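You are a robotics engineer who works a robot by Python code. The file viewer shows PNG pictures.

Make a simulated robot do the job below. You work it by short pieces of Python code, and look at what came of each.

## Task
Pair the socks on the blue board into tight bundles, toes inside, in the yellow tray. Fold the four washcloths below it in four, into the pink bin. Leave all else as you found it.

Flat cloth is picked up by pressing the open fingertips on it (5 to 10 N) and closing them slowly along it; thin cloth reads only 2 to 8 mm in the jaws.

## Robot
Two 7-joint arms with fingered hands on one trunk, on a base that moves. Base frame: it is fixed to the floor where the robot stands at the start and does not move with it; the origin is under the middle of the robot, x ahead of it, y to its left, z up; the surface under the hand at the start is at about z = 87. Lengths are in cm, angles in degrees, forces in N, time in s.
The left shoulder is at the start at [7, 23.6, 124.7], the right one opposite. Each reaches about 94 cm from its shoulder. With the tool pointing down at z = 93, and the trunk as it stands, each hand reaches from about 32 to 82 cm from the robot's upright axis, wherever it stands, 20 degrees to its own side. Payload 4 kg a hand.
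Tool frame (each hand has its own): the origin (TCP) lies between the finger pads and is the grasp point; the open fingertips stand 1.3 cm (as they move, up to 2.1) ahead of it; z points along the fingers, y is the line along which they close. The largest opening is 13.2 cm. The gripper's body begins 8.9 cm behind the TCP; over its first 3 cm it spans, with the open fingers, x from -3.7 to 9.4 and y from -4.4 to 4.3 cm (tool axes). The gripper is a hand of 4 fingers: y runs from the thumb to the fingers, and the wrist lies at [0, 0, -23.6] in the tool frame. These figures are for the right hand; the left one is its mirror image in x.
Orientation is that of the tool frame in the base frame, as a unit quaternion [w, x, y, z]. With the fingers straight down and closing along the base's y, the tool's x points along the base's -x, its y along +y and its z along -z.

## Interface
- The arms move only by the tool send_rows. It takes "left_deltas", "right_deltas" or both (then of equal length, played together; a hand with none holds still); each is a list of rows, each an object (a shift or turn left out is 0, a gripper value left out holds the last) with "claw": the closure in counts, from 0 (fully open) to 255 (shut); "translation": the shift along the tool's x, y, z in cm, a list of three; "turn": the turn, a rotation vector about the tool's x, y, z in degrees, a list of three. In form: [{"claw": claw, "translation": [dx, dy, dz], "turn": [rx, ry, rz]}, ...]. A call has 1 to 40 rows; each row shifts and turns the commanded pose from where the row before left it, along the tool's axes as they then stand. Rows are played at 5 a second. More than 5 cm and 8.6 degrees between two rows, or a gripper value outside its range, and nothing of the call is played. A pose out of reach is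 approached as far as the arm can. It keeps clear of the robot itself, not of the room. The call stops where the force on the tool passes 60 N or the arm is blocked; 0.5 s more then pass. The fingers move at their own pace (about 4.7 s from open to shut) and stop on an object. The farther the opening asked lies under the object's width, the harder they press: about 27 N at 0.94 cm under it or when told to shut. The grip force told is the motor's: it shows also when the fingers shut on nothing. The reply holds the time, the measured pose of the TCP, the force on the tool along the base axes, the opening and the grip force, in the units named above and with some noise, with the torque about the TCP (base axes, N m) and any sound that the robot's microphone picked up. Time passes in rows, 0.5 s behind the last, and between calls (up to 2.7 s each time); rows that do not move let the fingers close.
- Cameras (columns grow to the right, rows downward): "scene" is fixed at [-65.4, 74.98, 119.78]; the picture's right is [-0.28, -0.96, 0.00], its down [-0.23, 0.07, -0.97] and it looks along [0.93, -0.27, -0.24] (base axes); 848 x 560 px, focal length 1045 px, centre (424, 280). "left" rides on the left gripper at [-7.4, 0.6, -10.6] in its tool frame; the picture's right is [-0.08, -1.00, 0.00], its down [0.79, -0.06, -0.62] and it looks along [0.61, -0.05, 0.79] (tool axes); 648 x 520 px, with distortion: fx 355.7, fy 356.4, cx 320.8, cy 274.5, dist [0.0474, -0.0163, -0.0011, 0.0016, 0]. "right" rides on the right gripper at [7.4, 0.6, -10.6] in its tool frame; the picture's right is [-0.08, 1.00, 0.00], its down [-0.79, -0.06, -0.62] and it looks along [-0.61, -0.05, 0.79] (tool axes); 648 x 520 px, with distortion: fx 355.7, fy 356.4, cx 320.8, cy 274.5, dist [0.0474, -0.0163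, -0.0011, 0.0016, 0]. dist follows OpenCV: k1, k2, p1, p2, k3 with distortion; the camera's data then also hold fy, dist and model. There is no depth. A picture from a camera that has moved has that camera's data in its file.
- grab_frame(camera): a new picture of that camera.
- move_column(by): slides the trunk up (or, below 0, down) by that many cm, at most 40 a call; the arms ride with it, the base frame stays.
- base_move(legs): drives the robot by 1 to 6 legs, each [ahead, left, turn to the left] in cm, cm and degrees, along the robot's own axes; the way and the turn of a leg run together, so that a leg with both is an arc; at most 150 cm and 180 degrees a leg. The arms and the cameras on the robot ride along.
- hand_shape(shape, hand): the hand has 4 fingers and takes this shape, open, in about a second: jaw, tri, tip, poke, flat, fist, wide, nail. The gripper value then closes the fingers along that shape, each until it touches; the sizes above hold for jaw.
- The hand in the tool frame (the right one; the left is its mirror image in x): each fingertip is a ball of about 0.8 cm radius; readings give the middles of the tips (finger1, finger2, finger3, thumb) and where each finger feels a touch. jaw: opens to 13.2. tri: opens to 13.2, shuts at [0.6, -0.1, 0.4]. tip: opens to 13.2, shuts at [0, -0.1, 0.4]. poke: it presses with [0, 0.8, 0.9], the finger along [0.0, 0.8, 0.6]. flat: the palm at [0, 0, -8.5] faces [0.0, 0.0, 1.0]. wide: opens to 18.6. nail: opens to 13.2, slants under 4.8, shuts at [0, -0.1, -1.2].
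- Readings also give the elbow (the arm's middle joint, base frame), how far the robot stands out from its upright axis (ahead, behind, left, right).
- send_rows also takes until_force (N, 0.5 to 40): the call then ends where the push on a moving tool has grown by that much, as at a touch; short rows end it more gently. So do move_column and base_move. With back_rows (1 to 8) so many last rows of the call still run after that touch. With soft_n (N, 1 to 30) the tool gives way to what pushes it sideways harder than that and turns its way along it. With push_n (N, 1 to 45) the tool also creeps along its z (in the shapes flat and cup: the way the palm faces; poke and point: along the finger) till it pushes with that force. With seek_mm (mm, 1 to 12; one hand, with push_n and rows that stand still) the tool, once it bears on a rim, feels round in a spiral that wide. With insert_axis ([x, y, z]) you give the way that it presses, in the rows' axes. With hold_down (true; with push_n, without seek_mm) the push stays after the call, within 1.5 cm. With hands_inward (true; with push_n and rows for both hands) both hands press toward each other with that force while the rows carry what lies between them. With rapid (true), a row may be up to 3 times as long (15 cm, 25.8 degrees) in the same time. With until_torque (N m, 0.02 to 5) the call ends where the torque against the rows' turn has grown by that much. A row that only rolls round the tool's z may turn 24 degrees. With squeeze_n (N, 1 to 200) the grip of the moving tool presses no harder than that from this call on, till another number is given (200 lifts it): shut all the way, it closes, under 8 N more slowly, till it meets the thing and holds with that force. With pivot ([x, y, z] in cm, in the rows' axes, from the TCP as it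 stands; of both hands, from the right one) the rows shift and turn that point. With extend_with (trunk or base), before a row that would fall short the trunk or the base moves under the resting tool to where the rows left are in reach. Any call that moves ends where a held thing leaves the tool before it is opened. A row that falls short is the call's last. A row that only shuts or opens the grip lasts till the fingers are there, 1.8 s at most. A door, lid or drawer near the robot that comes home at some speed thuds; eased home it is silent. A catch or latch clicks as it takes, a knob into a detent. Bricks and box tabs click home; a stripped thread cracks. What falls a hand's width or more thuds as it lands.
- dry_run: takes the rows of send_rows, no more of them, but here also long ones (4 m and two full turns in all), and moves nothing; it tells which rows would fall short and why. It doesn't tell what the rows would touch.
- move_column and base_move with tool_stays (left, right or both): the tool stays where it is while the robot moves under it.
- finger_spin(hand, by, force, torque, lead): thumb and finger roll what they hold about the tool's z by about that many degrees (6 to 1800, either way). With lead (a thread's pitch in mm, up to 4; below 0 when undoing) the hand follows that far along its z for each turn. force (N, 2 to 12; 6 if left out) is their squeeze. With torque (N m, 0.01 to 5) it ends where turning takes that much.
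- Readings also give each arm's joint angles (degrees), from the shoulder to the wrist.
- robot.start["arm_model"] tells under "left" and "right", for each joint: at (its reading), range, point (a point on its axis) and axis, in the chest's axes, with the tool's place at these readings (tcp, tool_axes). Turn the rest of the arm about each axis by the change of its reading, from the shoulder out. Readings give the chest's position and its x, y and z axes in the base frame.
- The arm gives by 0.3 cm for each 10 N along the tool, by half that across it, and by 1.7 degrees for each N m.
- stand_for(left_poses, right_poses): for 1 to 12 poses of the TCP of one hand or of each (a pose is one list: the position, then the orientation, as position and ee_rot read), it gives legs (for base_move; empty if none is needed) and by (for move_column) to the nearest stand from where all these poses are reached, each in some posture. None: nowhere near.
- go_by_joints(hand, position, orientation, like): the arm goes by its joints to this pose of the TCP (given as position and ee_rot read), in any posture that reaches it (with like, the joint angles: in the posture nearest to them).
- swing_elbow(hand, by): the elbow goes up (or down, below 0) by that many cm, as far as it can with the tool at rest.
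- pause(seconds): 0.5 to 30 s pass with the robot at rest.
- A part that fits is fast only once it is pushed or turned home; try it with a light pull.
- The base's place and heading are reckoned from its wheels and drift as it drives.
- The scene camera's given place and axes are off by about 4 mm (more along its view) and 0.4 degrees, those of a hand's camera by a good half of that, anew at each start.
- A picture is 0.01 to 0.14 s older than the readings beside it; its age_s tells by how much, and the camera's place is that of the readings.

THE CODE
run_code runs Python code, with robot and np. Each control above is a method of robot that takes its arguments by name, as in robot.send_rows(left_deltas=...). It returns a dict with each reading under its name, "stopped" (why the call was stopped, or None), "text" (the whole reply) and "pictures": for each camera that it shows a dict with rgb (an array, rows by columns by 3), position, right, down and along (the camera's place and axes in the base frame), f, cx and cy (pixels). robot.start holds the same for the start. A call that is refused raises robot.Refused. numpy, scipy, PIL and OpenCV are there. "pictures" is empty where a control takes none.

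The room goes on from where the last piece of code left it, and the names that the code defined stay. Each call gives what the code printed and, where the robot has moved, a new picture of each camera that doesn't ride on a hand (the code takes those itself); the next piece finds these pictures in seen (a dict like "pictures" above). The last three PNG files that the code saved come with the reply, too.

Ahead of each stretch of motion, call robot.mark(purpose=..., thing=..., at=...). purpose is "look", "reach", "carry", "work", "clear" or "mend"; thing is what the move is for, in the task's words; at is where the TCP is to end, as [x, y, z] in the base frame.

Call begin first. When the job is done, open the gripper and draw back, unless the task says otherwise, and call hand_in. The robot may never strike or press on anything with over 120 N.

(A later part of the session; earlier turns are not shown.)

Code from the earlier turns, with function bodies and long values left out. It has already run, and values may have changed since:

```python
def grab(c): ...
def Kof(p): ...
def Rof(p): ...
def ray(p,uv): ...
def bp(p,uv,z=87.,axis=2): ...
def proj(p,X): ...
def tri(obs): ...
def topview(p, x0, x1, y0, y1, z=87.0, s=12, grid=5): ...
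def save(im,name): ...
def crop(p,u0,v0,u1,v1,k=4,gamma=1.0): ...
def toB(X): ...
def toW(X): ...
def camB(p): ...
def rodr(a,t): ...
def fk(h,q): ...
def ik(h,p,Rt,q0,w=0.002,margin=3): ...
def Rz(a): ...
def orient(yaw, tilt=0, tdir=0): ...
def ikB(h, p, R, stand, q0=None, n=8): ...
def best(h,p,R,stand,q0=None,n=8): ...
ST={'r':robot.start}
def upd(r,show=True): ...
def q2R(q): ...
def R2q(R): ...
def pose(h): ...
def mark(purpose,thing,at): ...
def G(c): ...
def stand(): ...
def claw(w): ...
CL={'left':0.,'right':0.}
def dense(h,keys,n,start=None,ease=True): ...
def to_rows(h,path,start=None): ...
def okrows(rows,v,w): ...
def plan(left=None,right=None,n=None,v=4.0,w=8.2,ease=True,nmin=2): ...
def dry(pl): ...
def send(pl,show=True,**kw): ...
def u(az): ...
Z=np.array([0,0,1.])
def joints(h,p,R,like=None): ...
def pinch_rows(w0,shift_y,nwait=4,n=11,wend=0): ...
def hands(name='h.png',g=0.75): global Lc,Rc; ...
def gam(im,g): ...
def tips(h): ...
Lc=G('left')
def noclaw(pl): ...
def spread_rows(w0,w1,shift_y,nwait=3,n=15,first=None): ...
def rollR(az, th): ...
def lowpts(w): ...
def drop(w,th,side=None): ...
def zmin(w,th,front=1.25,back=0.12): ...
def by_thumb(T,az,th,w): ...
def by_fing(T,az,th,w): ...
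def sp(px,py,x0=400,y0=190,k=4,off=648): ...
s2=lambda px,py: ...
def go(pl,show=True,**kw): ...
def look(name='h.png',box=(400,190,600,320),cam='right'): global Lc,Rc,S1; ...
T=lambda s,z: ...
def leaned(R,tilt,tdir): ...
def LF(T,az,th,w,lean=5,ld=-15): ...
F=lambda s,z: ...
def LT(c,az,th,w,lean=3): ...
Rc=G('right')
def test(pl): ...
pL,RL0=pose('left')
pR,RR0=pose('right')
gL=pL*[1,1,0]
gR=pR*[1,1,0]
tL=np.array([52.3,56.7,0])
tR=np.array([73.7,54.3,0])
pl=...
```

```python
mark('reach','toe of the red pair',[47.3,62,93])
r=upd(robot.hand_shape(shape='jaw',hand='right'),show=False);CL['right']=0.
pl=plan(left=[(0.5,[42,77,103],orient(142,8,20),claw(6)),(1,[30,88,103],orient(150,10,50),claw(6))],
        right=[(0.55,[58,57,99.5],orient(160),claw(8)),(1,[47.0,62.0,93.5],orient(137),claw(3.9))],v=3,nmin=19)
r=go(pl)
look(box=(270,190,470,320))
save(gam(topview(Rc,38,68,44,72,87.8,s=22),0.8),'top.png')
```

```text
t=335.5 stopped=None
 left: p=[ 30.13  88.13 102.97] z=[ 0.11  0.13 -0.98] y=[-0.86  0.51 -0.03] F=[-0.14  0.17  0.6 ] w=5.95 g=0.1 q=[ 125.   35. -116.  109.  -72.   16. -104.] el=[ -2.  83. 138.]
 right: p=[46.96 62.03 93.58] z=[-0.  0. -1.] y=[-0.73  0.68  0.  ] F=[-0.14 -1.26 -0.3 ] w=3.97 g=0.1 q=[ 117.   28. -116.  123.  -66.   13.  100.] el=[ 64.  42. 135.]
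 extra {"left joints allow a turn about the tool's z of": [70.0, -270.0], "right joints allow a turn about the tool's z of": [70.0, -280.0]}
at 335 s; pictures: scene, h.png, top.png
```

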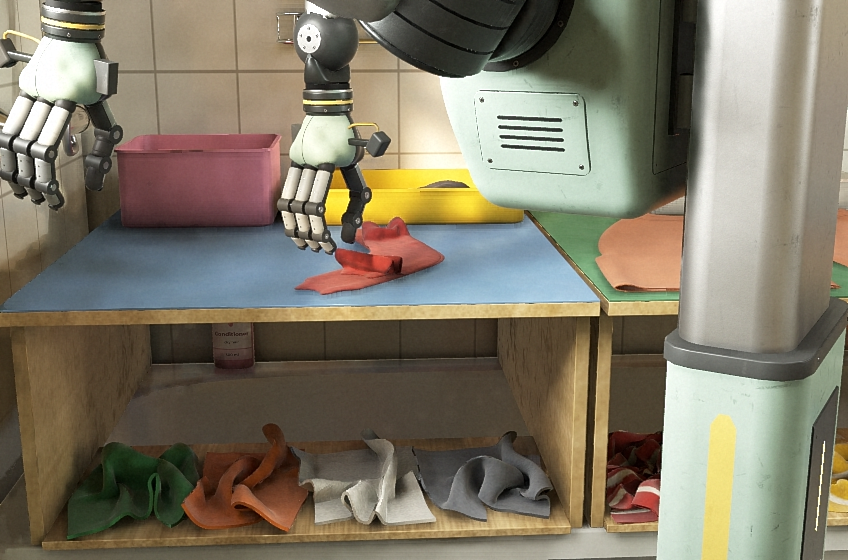

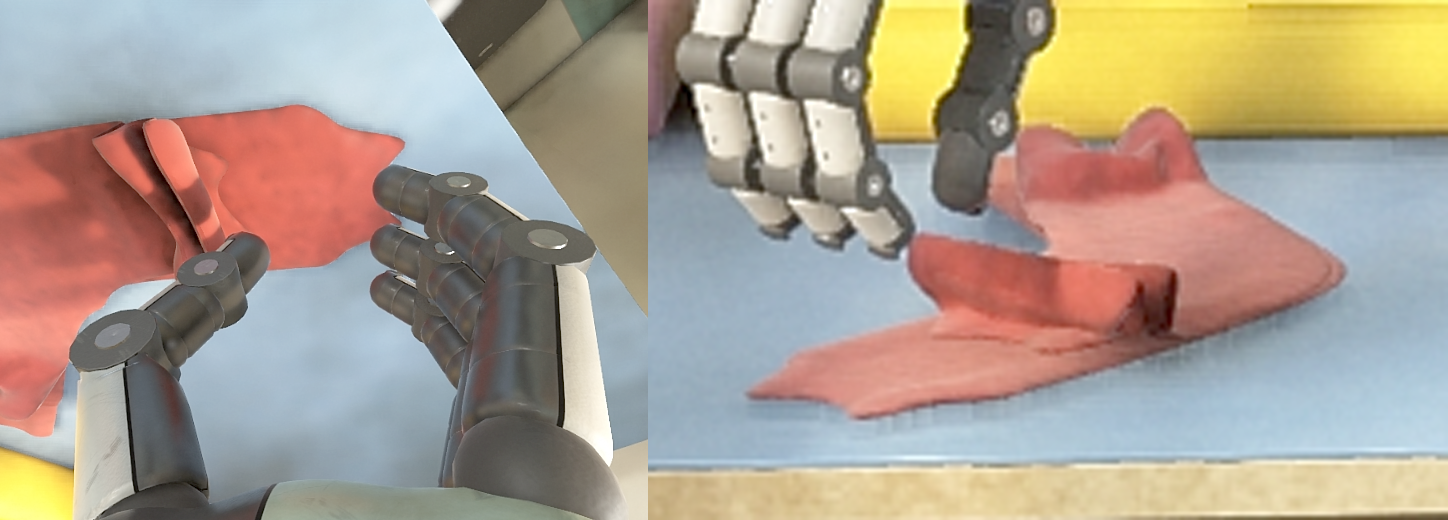

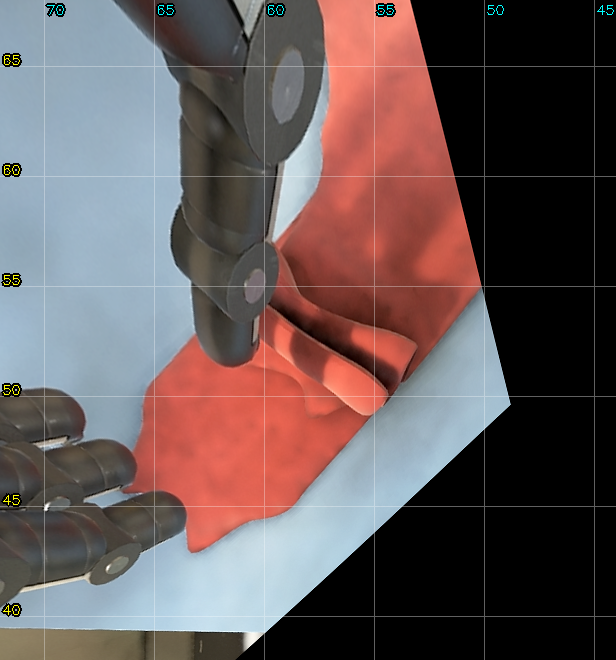

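```python
c0=np.array([47.2,62.2,0]);d_=u(-43)
pl=plan(right=[(0.6,c0+91*Z,orient(137),claw(3.9)),(1,c0+88.85*Z,orient(137),claw(3.9))],n=6)
go(pl,show=False)
r=send({'right_deltas':[{}]*3},push_n=5)
mark('work','red pair: roll from the toes',c0+10*d_+91.4*Z)
r=send({'right_deltas':pinch_rows(3.9,-1.8,nwait=0,n=12,wend=0.0)},push_n=5,squeeze_n=8)
Rc0=G('right')
p0,_=pose('right');b=p0*[1,1,0]
pl=noclaw(plan(right=[(0.16,b+0.6*d_+90.8*Z,rollR(-43,8),None),(0.36,b+2.0*d_+92.7*Z,rollR(-43,22),None),(0.6,b+4.3*d_+93.1*Z,rollR(-43,38),None),(0.8,b+6.4*d_+92.6*Z,rollR(-43,49),None),(1,b+9.2*d_+91.5*Z,rollR(-43,54),None)],v=1.3,w=5.5))
r=go(pl)
look(box=(270,190,470,320));save(gam(Rc0['rgb'],0.7),'s.png')
```

```text
t=338.1 stopped=None
 left: p=[ 30.09  88.11 102.96] z=[ 0.11  0.13 -0.98] y=[-0.86  0.51 -0.03] F=[-0.1  -0.02  0.9 ] w=5.95 g=0.0 q=[ 125.   35. -116.  109.  -72.   16. -104.] el=[ -2.  83. 138.]
 right: p=[47.19 62.23 88.8 ] z=[-0.  0. -1.] y=[-0.73  0.69  0.  ] F=[ 1.49 -1.72  6.6 ] w=3.81 g=0.0 q=[ 112.   26. -120.  120.  -63.    7.   99.] el=[ 65.  43. 132.]
 extra {'left_mean force': [-0.05, 0.22, 0.68], 'right_mean force': [1.07, -1.67, 4.51], "right joints allow a turn about the tool's z of": [70.0, -280.0]}
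t=341.3 stopped=None
 left: p=[ 30.07  88.13 102.97] z=[ 0.11  0.13 -0.98] y=[-0.86  0.51 -0.03] F=[-0.02  0.1   0.7 ] w=5.95 g=0.1 q=[ 125.   35. -116.  109.  -72.   16. -104.] el=[ -2.  83. 138.]
 right: p=[48.43 61.06 88.62] z=[-0.  0. -1.] y=[-0.73  0.69  0.  ] F=[-0.7  -0.56  6.2 ] w=0.81 g=8.1 q=[ 112.   29. -121.  122.  -63.    6.   98.] el=[ 66.  42. 132.]
 extra {'left_mean force': [-0.04, 0.24, 0.66], 'right_mean force': [-0.86, -0.28, 5.88], "right joints allow a turn about the tool's z of": [80.0, -270.0]}
t=345.5 stopped=None
 left: p=[ 30.18  88.   102.96] z=[ 0.11  0.13 -0.98] y=[-0.86  0.51 -0.03] F=[0.06 0.22 0.7 ] w=5.95 g=0.1 q=[ 125.   35. -116.  109.  -72.   16. -104.] el=[ -2.  83. 138.]
 right: p=[55.21 54.7  91.32] z=[-0.59  0.55 -0.59] y=[-0.43  0.4   0.81] F=[-0.53  0.09  0.6 ] w=0.25 g=8.0 q=[ 102.   86. -123.  121.  -33.   29.   48.] el=[ 68.  10. 121.]
 extra {"right joints allow a turn about the tool's z of": [120.0, -220.0]}
at 346 s; pictures: scene, h.png, s.png
```

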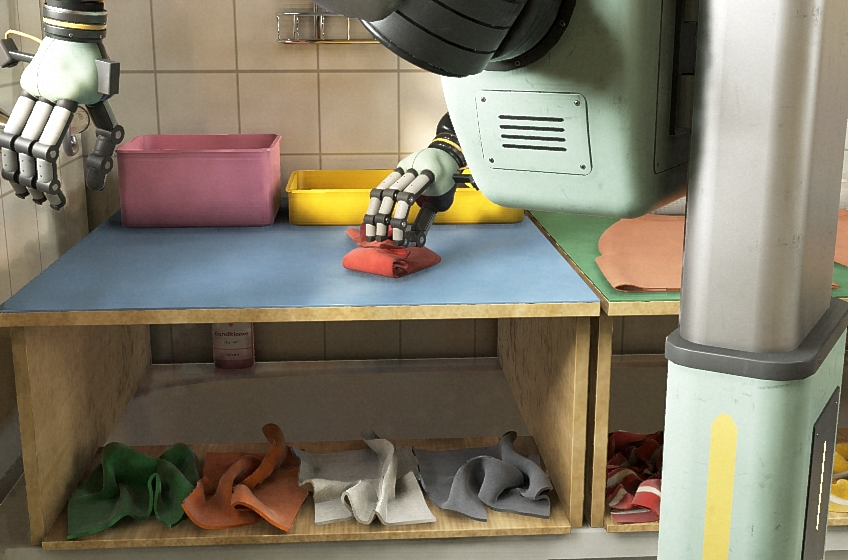

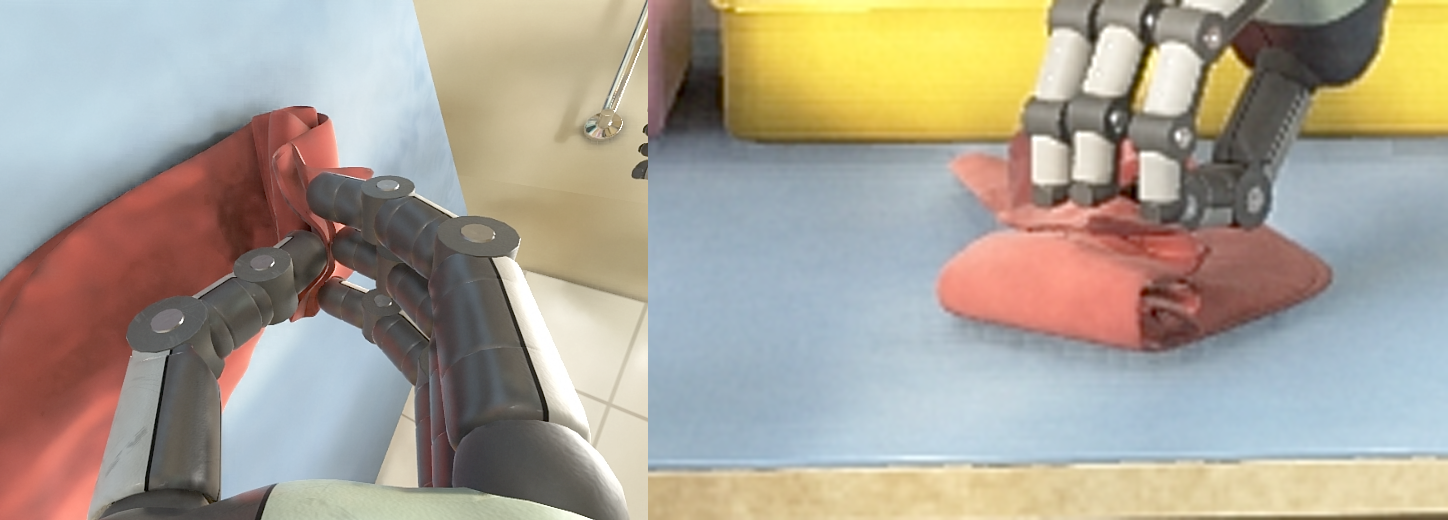

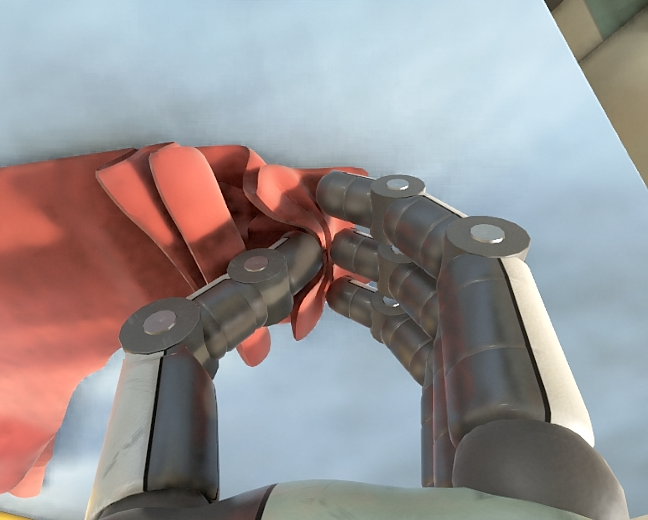

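```python
import time
print(pose('right'), pose('left'), stand(), CL)
print(ST['r']['text'])
```

```text
(array([55.21, 54.7 , 91.32]), array([[-0.68, -0.43, -0.59],
       [-0.73,  0.4 ,  0.55],
       [ 0.  ,  0.81, -0.59]])) (array([ 30.18,  88.  , 102.96]), array([[-0.5 , -0.86,  0.11],
       [-0.85,  0.51,  0.13],
       [-0.17, -0.03, -0.98]])) (np.float64(13.197309236744264), np.float64(33.040452916232006), np.float64(54.9), 121.77) {'left': 139, 'right': 255}
t: 345.5
left_position: [47.96, 79.72, 102.96]
left_ee_rot: [0.085, -0.402, 0.912, 0.021]
left_wrist_force: [0.1, 0.2, 0.7]
left_ft_torque: [-0.04, 0.02, 0.01]
left_gripper_width: 5.95
left_grasp_force: 0.1
left_shape: jaw
left_fingertips: [[-2.26, 3.84, 0.5], [-0.02, 3.84, 0.66], [2.29, 3.83, 0.56], [0.05, -3.94, 0.41]]
left_joint angles: [124.9, 35.1, -115.6, 108.8, -72.5, 15.9, -103.6]
left_elbow: [15.49, 81.88, 137.89]
right_position: [65.45, 41.91, 91.32]
right_ee_rot: [-0.136, -0.268, 0.851, 0.43]
right_wrist_force: [-0.5, 0.2, 0.6]
right_ft_torque: [-0.07, -0.08, -0.04]
right_gripper_width: 0.25
right_grasp_force: 8.0
right_shape: jaw
right_fingertips: [[2.35, 0.47, 0.34], [0.02, 1.21, 0.61], [-2.28, 0.52, 0.3], [-0.02, -0.73, 0.12]]
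right_joint angles: [101.6, 85.5, -123.1, 121.3, -33.1, 29.1, 48.5]
right_elbow: [68.49, -4.2, 121.19]
right joints allow a turn about the tool's z of: [120.0, -220.0]
trunk travel left (down, up): [-69.7, 24.3]
robot x, y, heading: [19.83, 29.54, 42.8]
stands out: [62.0, 29.0, 49.0, 65.0]
chest position: [20.16, 29.88, 121.77]
chest axes: [[0.7323, 0.681, -0.0029], [-0.681, 0.7323, 0.0009], [0.0027, 0.0014, 1.0]]
at 346 s; pictures: none, as the robot has not moved
```

```python
hands('h.png'); S1=G('scene'); save(gam(S1['rgb'],0.8),'s.png'); save(crop(S1,330,170,620,340,4,0.7),'c.png')
```

```text
at 346 s; pictures: h.png, s.png, c.png
```

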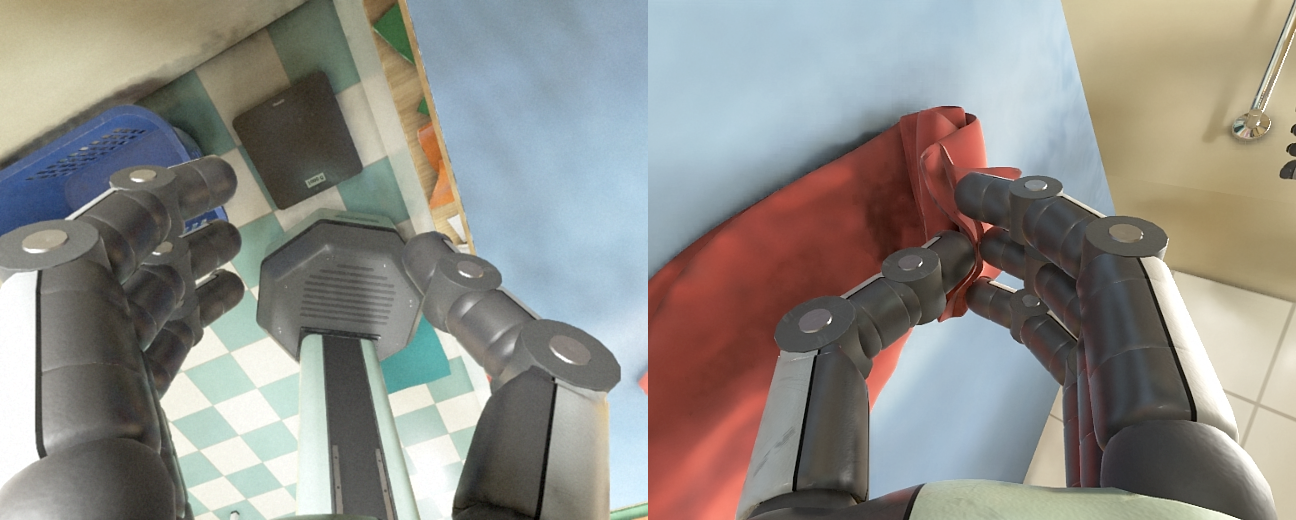

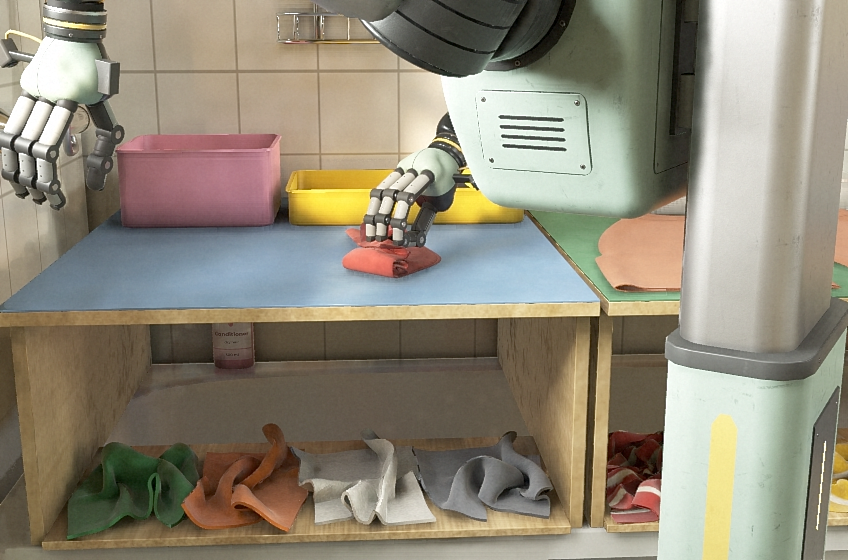

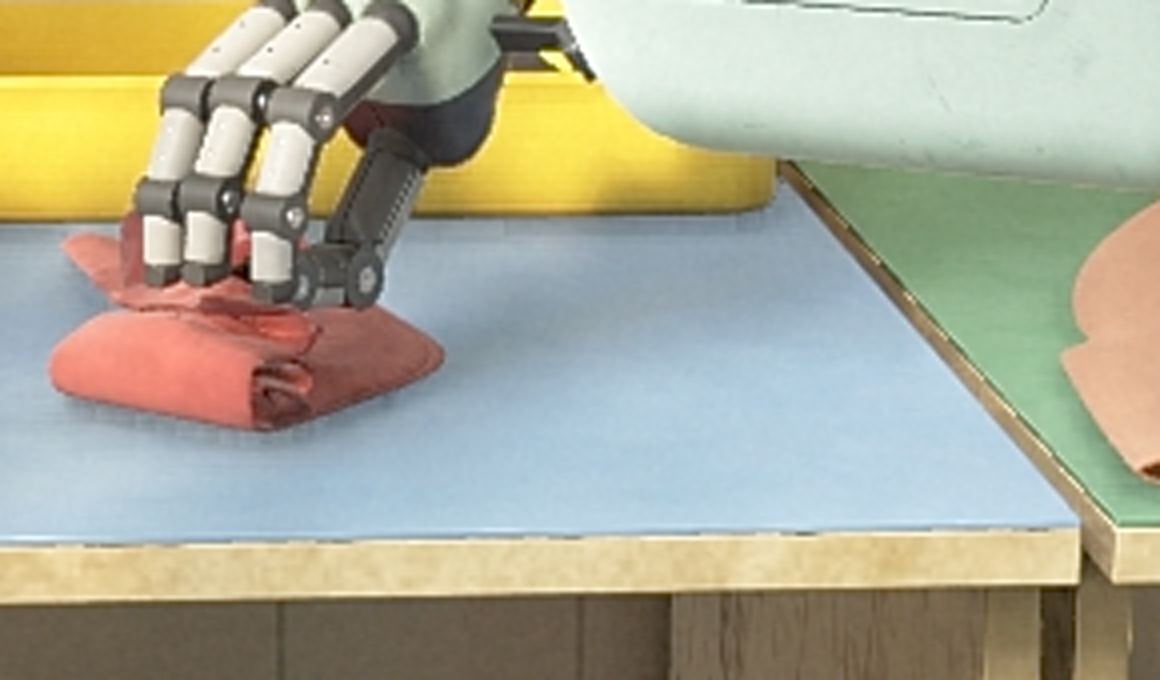

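```python
end=b+12*d_+97.5*Z
mark('clear','red socks',end)
pl=plan(right=[(0.25,b+9.3*d_+92.2*Z,rollR(-43,52),claw(2)),(0.55,b+11.4*d_+93.6*Z,rollR(-43,44),claw(4.5)),(1,end,rollR(-43,0),claw(7))],v=2,w=7,nmin=16)
go(pl,squeeze_n=12)
look('h.png',(320,180,500,300))
save(topview(Rc,42,88,40,70,88.5,20),'t.png')
```

```text
t=349.7 stopped=None
 left: p=[ 30.12  88.04 102.94] z=[ 0.11  0.13 -0.98] y=[-0.86  0.51 -0.03] F=[0.11 0.43 0.7 ] w=5.95 g=0.0 q=[ 125.   35. -116.  109.  -72.   16. -104.] el=[ -2.  83. 138.]
 right: p=[57.2  52.91 97.56] z=[ 0.  0. -1.] y=[-0.73  0.68  0.  ] F=[ 0.13 -1.1  -0.3 ] w=6.73 g=0.1 q=[ 125.   52. -118.  130.  -77.   16.   83.] el=[ 69.  27. 134.]
 extra {"right joints allow a turn about the tool's z of": [90.0, -250.0]}
at 350 s; pictures: scene, h.png, t.png
```

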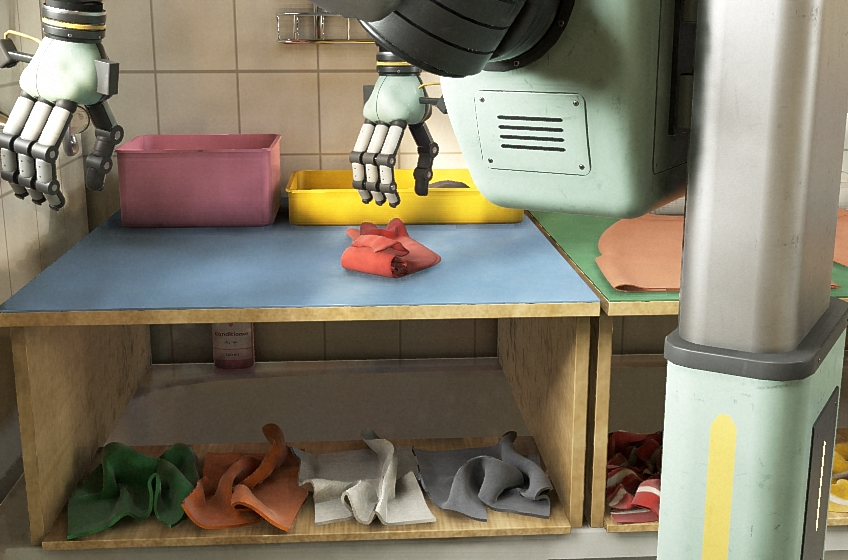

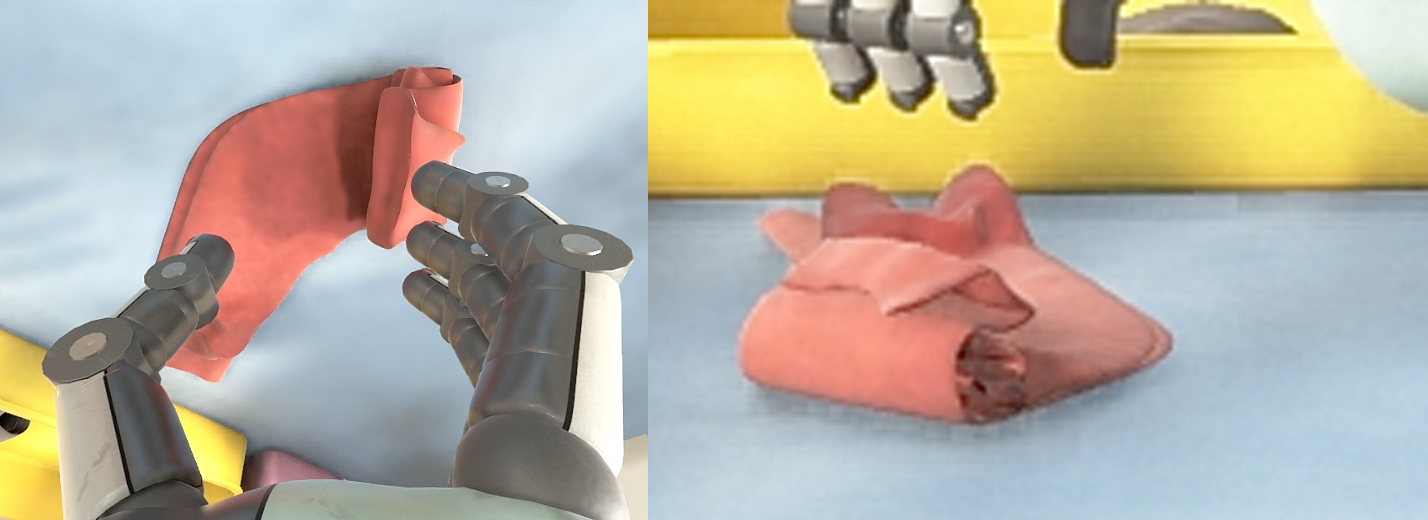

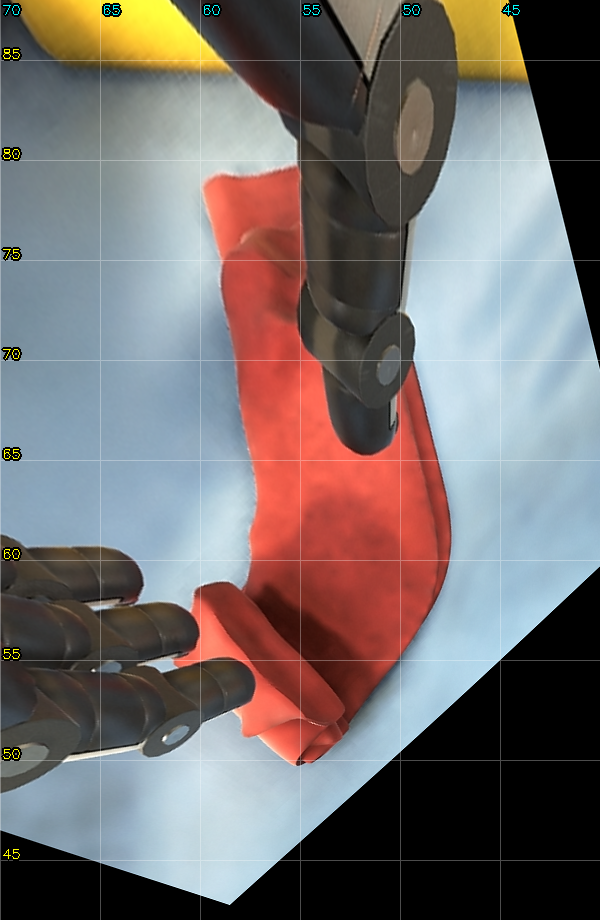

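```python
save(crop(Rc,130,40,490,400,3,0.7),'a.png'); save(crop(S1,330,205,450,285,9,0.7),'c.png')
print(Rc['position'])
Lc=G('left'); save(gam(Lc['rgb'],0.7),'l.png')
```

```text
[ 51.81  47.85 108.15]
at 350 s; pictures: a.png, c.png, l.png
```

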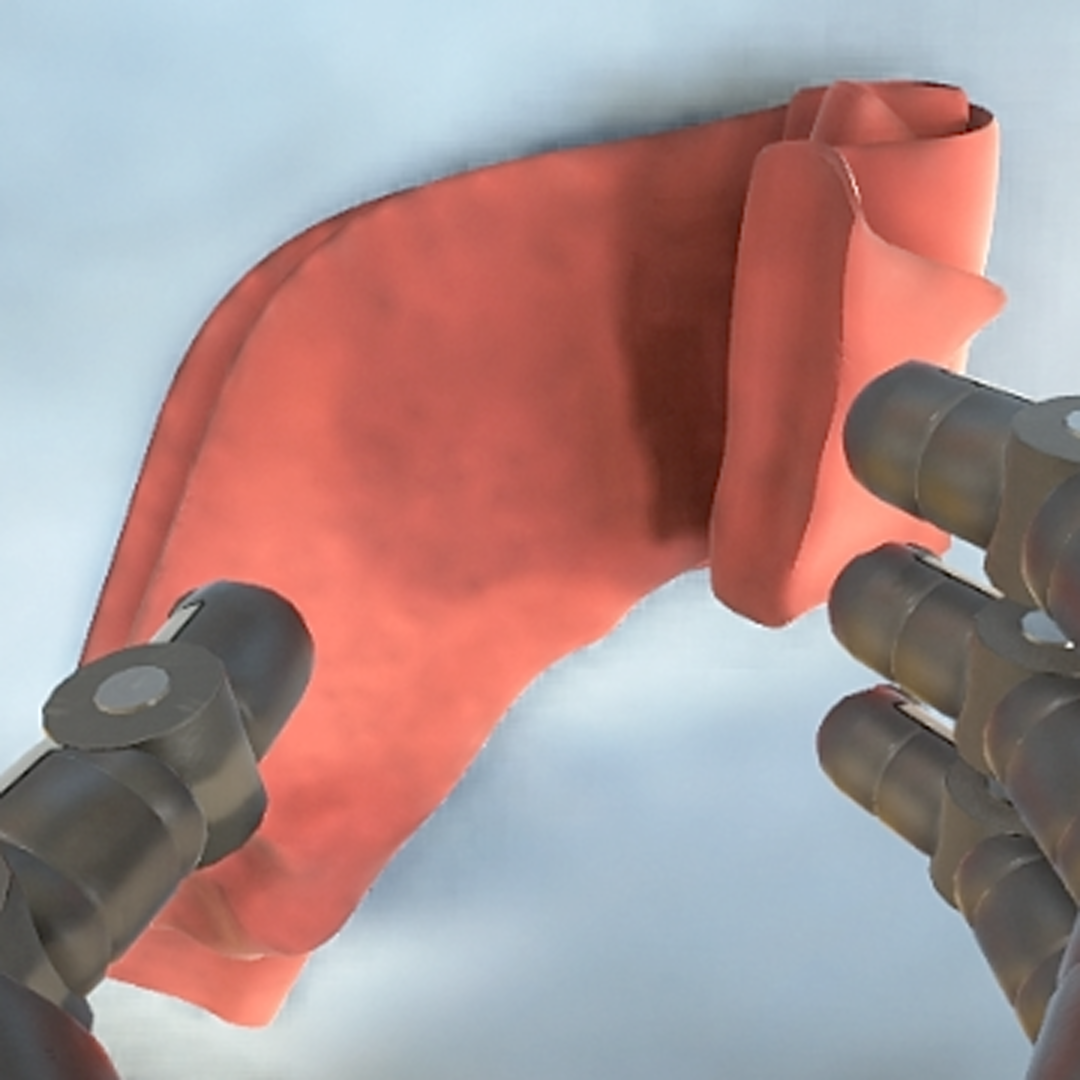

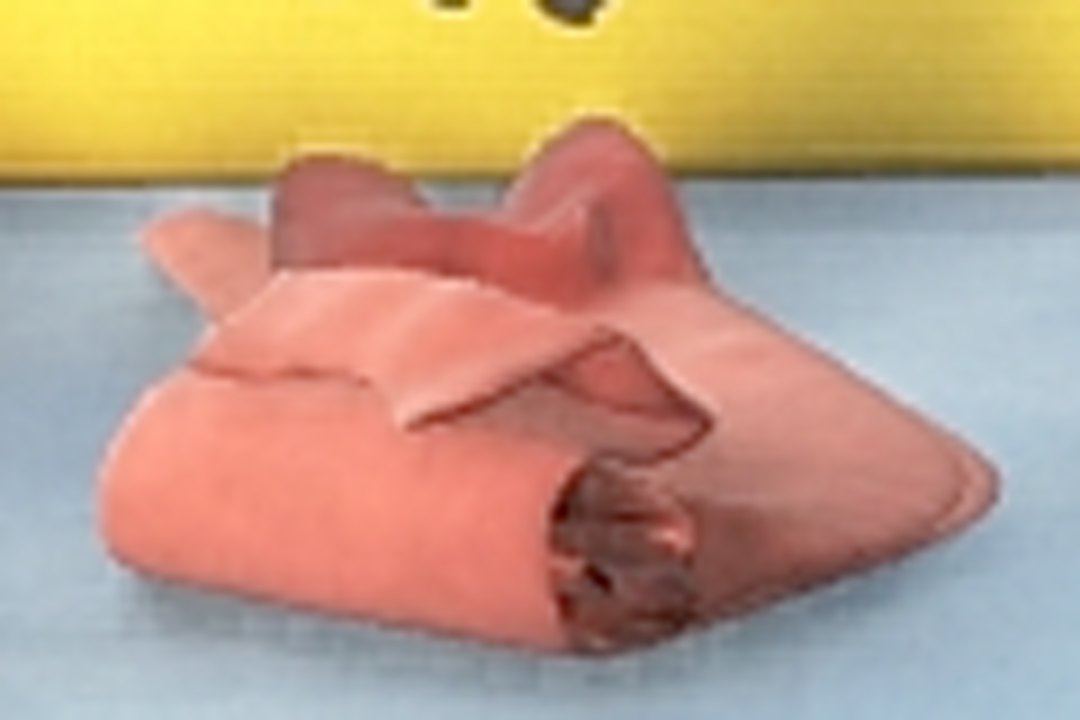

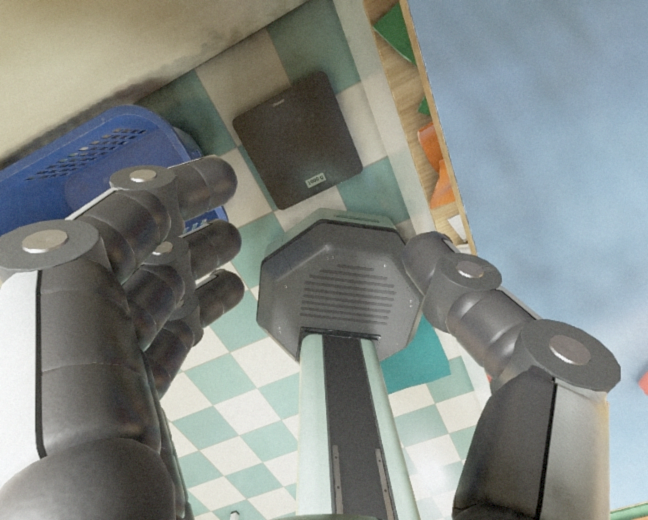

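```python
for nm,a,c in [('toe tip',(465,139),(375,252.6)),('flap front right',(386.7,88.3),(409.1,251.7)),('flap top',(408,90),(398,241.5)),('roll back right',(461.7,80),(391.1,262.8)),('cuff hump L',(233,355),(361.7,224.4)),('lower cuff L',(217,381),(345.8,231))]:
    print(nm,tri([(Rc,a),(S1,c)]))
for uv in [(367,228),(340,243),(305,268),(255,330),(200,120),(165,235)]: print(uv,bp(Rc,uv,88.2))
print(bp(Rc,(368,236),91.0))
```

```text
toe tip (array([51.27, 56.63, 90.93]), [0.0499093419258389, 0.04990934192582931])
flap front right (array([52.34, 52.26, 90.78]), [0.016529040520193897, 0.016529040520196214])
flap top (array([51.82, 53.18, 92.09]), [0.5360132194549705, 0.5360132194549898])
roll back right (array([49.89, 54.71, 89.91]), [0.03432286240162967, 0.03432286240164548])
cuff hump L (array([72.6 , 57.94, 90.42]), [0.22392385673174298, 0.2239238567317601])
lower cuff L (array([79.57, 60.32, 88.05]), [0.26166933917885565, 0.2616693391788517])
(367, 228) [58.53 58.14 88.2 ]
(340, 243) [60.53 57.66 88.2 ]
(305, 268) [63.69 57.31 88.2 ]
(255, 330) [71.19 58.47 88.2 ]
(200, 120) [60.06 46.82 88.2 ]
(165, 235) [67.83 48.83 88.2 ]
[57.91 57.12 91.  ]
at 350 s; pictures: none, as the robot has not moved
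```

```python
tg=np.array([76.2,55.3,94.0])
mark('reach','red socks',[76.2,55.3,89])
pl=plan(right=[(0.6,[70,54.3,97.0],rollR(-5,0),None),(1,tg,rollR(13.5,0),claw(6))],v=3.5,w=8)
go(pl)
look('h.png',(320,180,500,300))
save(topview(Rc,55,88,42,68,88.5,25),'t.png')
```

```text
t=352.4 stopped=None
 left: p=[ 30.16  88.01 102.96] z=[ 0.11  0.13 -0.98] y=[-0.86  0.51 -0.03] F=[-0.08  0.39  0.6 ] w=5.95 g=0.1 q=[ 125.   35. -116.  109.  -72.   16. -103.] el=[ -2.  83. 138.]
 right: p=[76.18 55.36 93.91] z=[-0.01 -0.   -1.  ] y=[-0.97 -0.24  0.01] F=[ 0.66 -1.19 -0.6 ] w=5.89 g=0.1 q=[ 124.   50. -136.   95.  -70.   19.   -9.] el=[ 69.  28. 133.]
 extra {"right joints allow a turn about the tool's z of": [180.0, -160.0]}
at 352 s; pictures: scene, h.png, t.png
```

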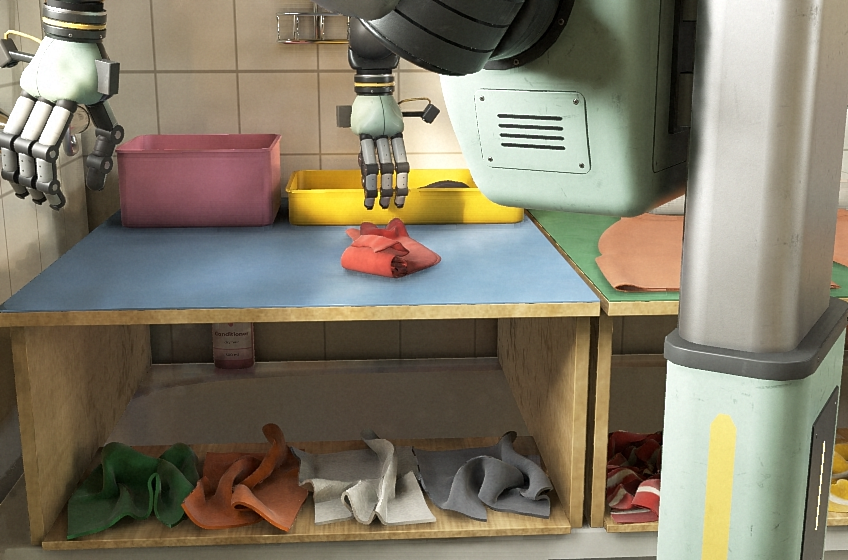

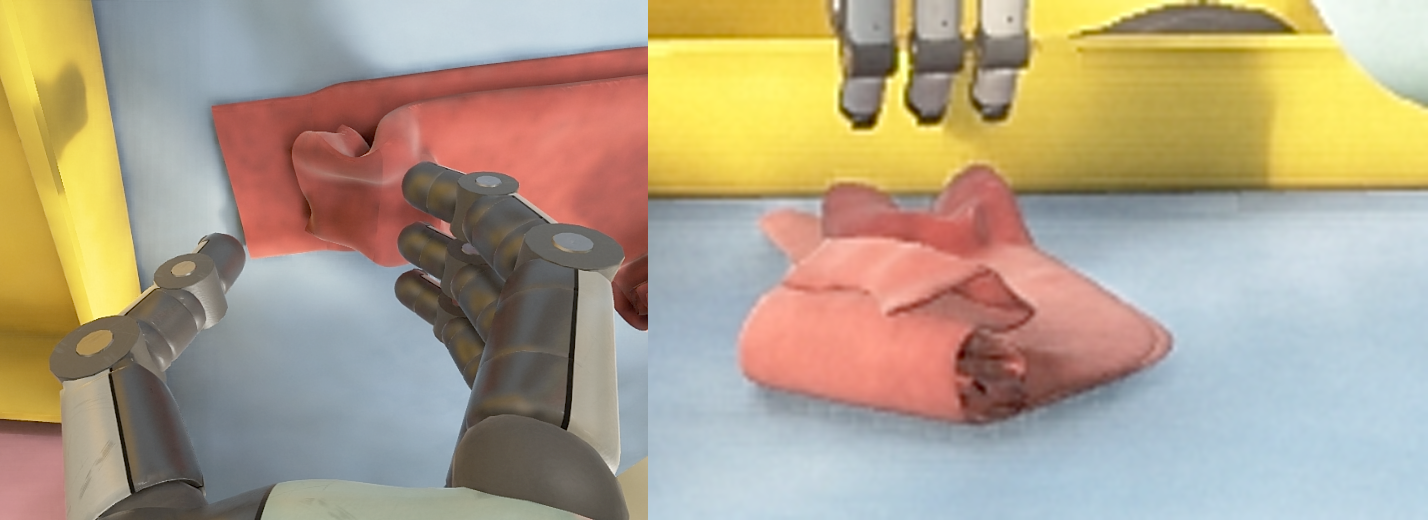

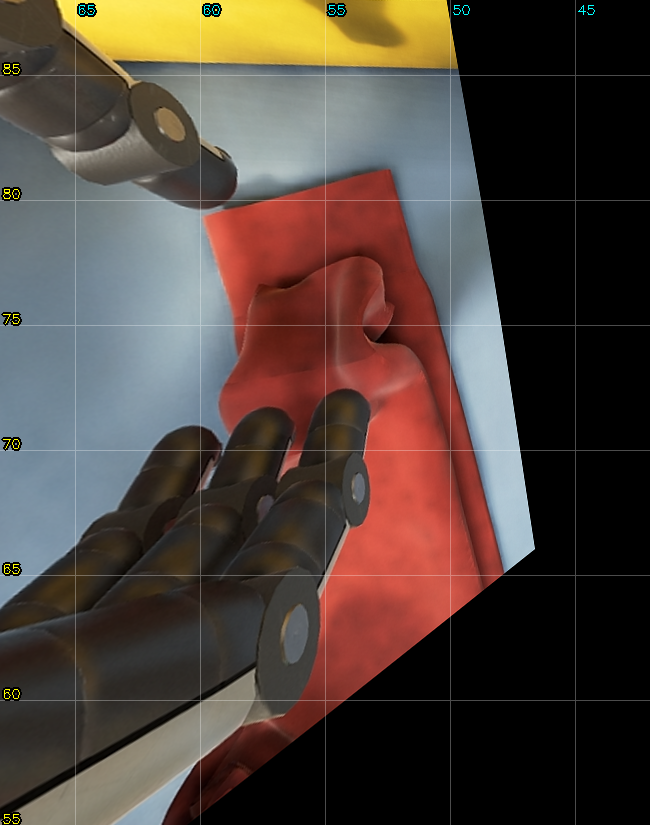

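```python
R=rollR(13.5,0)
go(plan(right=[(1,[75.8,55.2,89.1],R,claw(5.5))],v=1.6),show=False,squeeze_n=8)
r=send({'right_deltas':pinch_rows(5.5,2.0,nwait=3,n=13)},push_n=5,squeeze_n=8)
print(r['right_fingertips'])
look('h.png',(320,180,500,300))
```

```text
t=357.7 stopped=None
 left: p=[ 30.12  88.02 102.98] z=[ 0.11  0.13 -0.98] y=[-0.86  0.51 -0.03] F=[0.13 0.34 0.5 ] w=5.95 g=0.1 q=[ 125.   35. -116.  109.  -72.   16. -104.] el=[ -2.  83. 138.]
 right: p=[73.85 54.8  89.22] z=[ 0. -0. -1.] y=[-0.97 -0.24 -0.  ] F=[-0.84 -1.31  6.5 ] w=0.0 g=2.9 q=[ 116.   53. -130.   99.  -69.   12.   -6.] el=[ 70.  28. 130.]
 extra {'left_mean force': [-0.03, 0.37, 0.56], 'right_mean force': [-1.19, -1.16, 6.0], "right joints allow a turn about the tool's z of": [180.0, -170.0]}
[[2.3, 0.58, 0.61], [-0.04, 1.1, 0.57], [-2.26, 0.55, 0.59], [-0.05, -0.91, 0.48]]
at 358 s; pictures: scene, h.png
```

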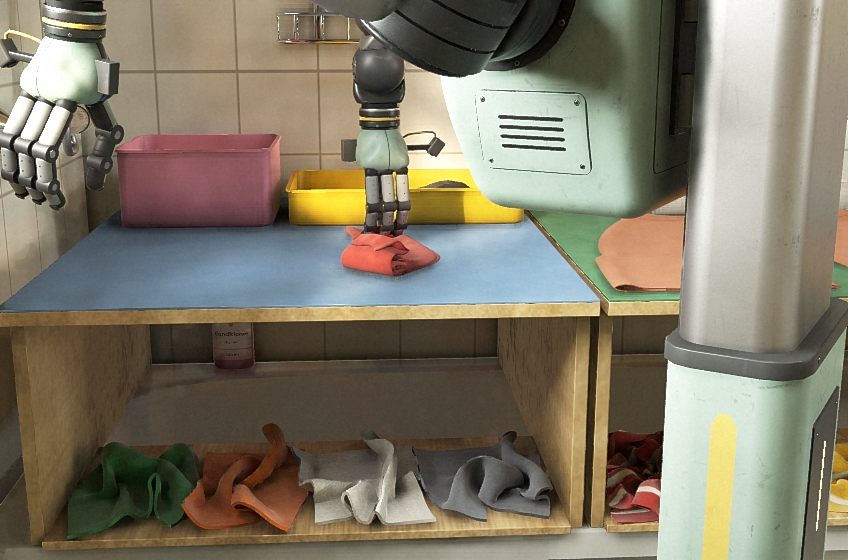

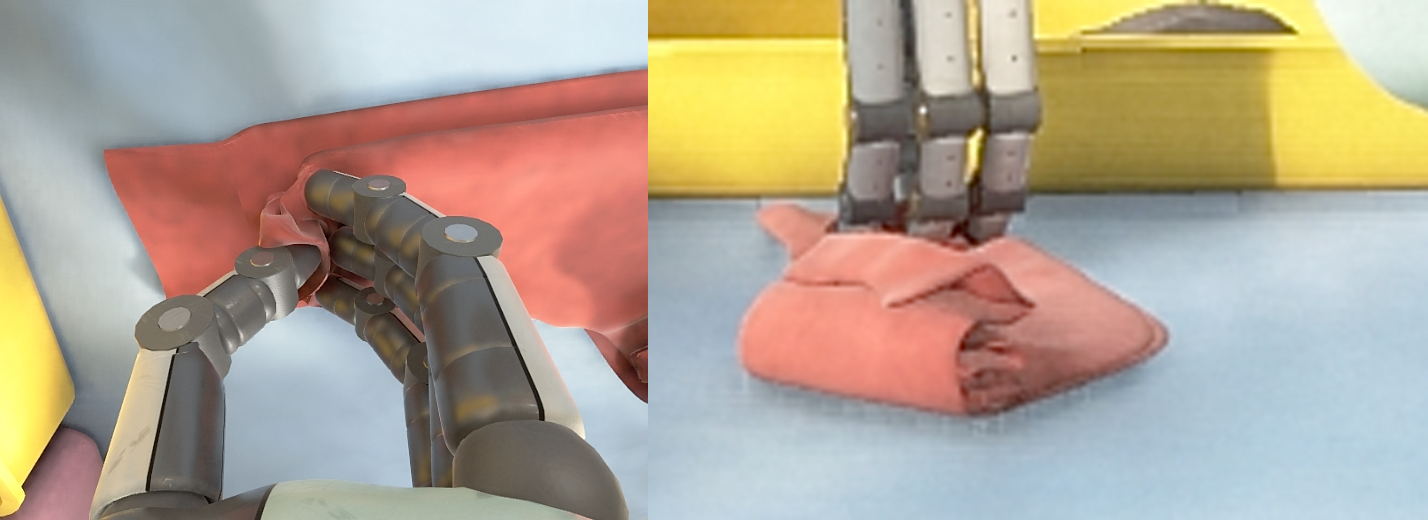

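```python
print(bp(Rc,[(105,150),(165,298),(250,125),(640,70)],87.7))
a_=u(13.5)
F=np.array([72.6,54.5,0])   # finger line stays here
mark('mend','red socks',[76,55.3,89.2])
p1,R1,c1=by_fing(F+89.9*Z,13.5,4,3.0)
p2,R2,c2=by_fing(F+89.9*Z,13.5,7,5.6)
go(plan(right=[(0.5,p1,R1,c1),(1,p2,R2,c2)],v=1.5,nmin=11),squeeze_n=12)
print(tips('right'))
look('h.png',(320,180,500,300))
save(topview(Rc,60,88,42,68,87.9,25),'t.png')
```

```text
[[81.56 52.81 87.7 ]
 [80.3  59.33 87.7 ]
 [76.8  51.17 87.7 ]
 [65.61 47.91 87.7 ]]
t=360.5 stopped=None
 left: p=[ 30.17  88.02 102.98] z=[ 0.11  0.13 -0.98] y=[-0.86  0.51 -0.03] F=[-0.01  0.51  0.9 ] w=5.95 g=0.0 q=[ 125.   35. -116.  109.  -72.   16. -103.] el=[ -2.  83. 138.]
 right: p=[76.18 55.28 89.68] z=[-0.11 -0.03 -0.99] y=[-0.97 -0.23  0.12] F=[ 0.38 -0.84 -0.2 ] w=4.46 g=0.0 q=[ 114.   50. -130.   87.  -71.   23.  -15.] el=[ 70.  30. 130.]
 extra {"right joints allow a turn about the tool's z of": [190.0, -160.0]}
[[73.67 52.27 89.39]
 [73.07 54.63 89.63]
 [72.63 56.81 89.43]
 [79.22 56.   88.87]]
at 361 s; pictures: scene, h.png, t.png
```

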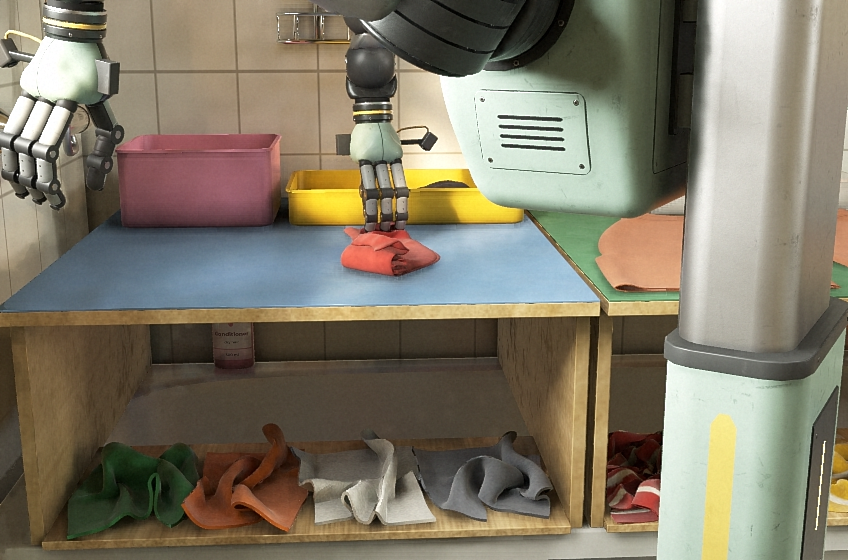

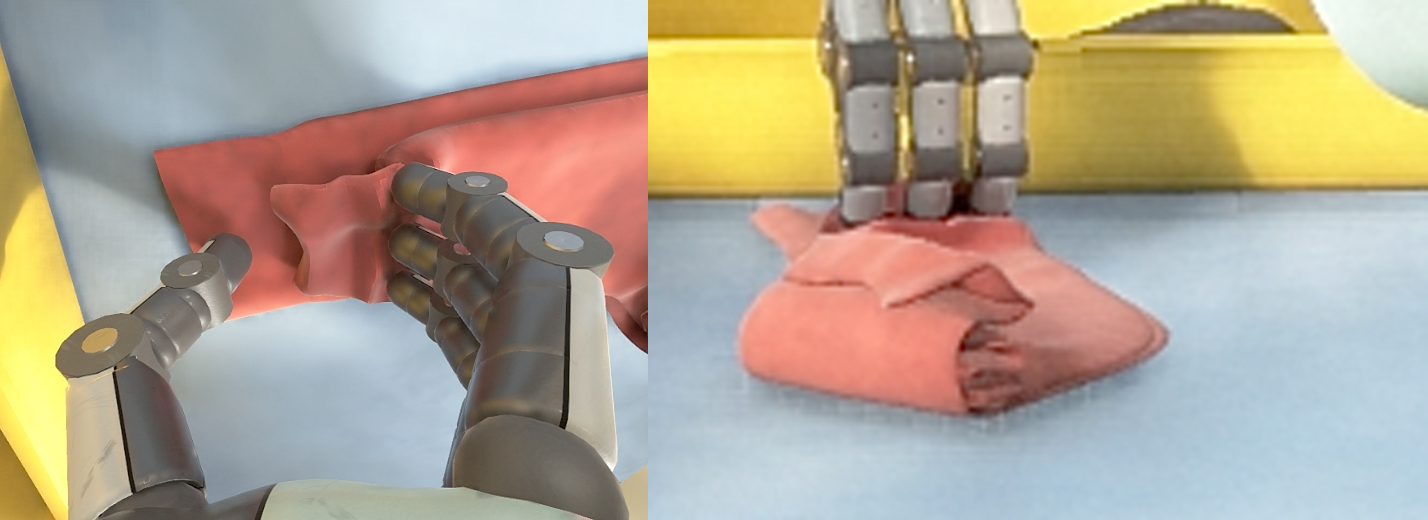

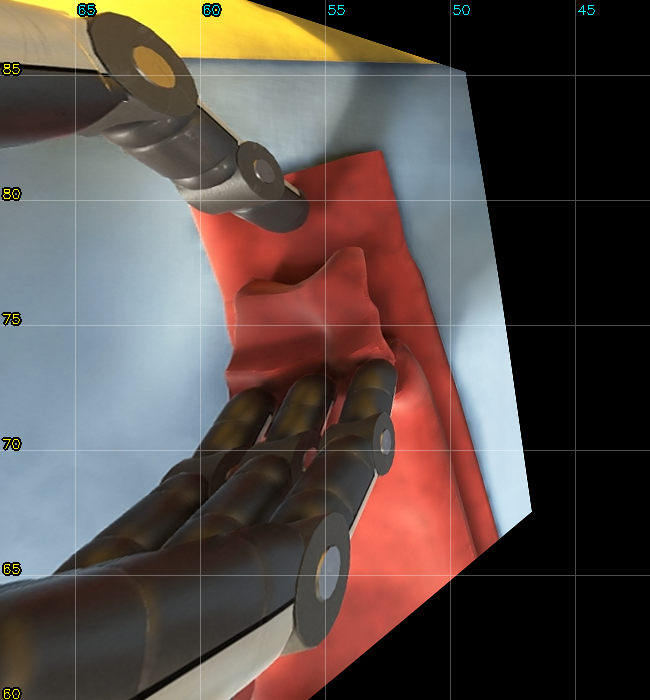

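```python
mark('reach','red socks',[74,54.8,89.2])
Ft=F+89.3*Z
p,R,c=by_fing(Ft,13.5,8.5,5.6)
go(plan(right=[(1,p,R,c)],n=2),show=False)
keys=[]
for s,th,w in [(0.3,10,4.0),(0.6,14,2.3),(0.8,18,1.1),(1,20,0)]:
    p,R,c=by_fing(Ft,13.5,th,w); keys.append((s,p,R,c))
pl=plan(right=keys,n=14,ease=False)
pl['right_deltas']=[{}]*3+pl['right_deltas']+[{}]*2
r=send(pl,push_n=5,squeeze_n=8)
print(tips('right'))
look('h.png',(320,180,500,300))
```

```text
t=365.9 stopped=None
 left: p=[ 30.08  88.02 102.99] z=[ 0.11  0.13 -0.98] y=[-0.86  0.51 -0.03] F=[-0.26  0.25  0.9 ] w=5.95 g=0.0 q=[ 125.   35. -116.  109.  -72.   16. -103.] el=[ -2.  83. 138.]
 right: p=[73.36 54.65 89.33] z=[-0.34 -0.08 -0.94] y=[-0.91 -0.23  0.35] F=[0.52 0.42 4.6 ] w=0.0 g=8.4 q=[ 110.   46. -131.   77.  -75.   38.  -22.] el=[ 70.  32. 129.]
 extra {'left_mean force': [-0.18, 0.32, 0.76], 'right_mean force': [0.63, 0.32, 3.86], "right joints allow a turn about the tool's z of": [190.0, -150.0]}
[[73.48 52.33 88.88]
 [72.44 54.47 88.91]
 [72.36 56.72 88.84]
 [74.3  54.88 88.53]]
at 366 s; pictures: scene, h.png
```

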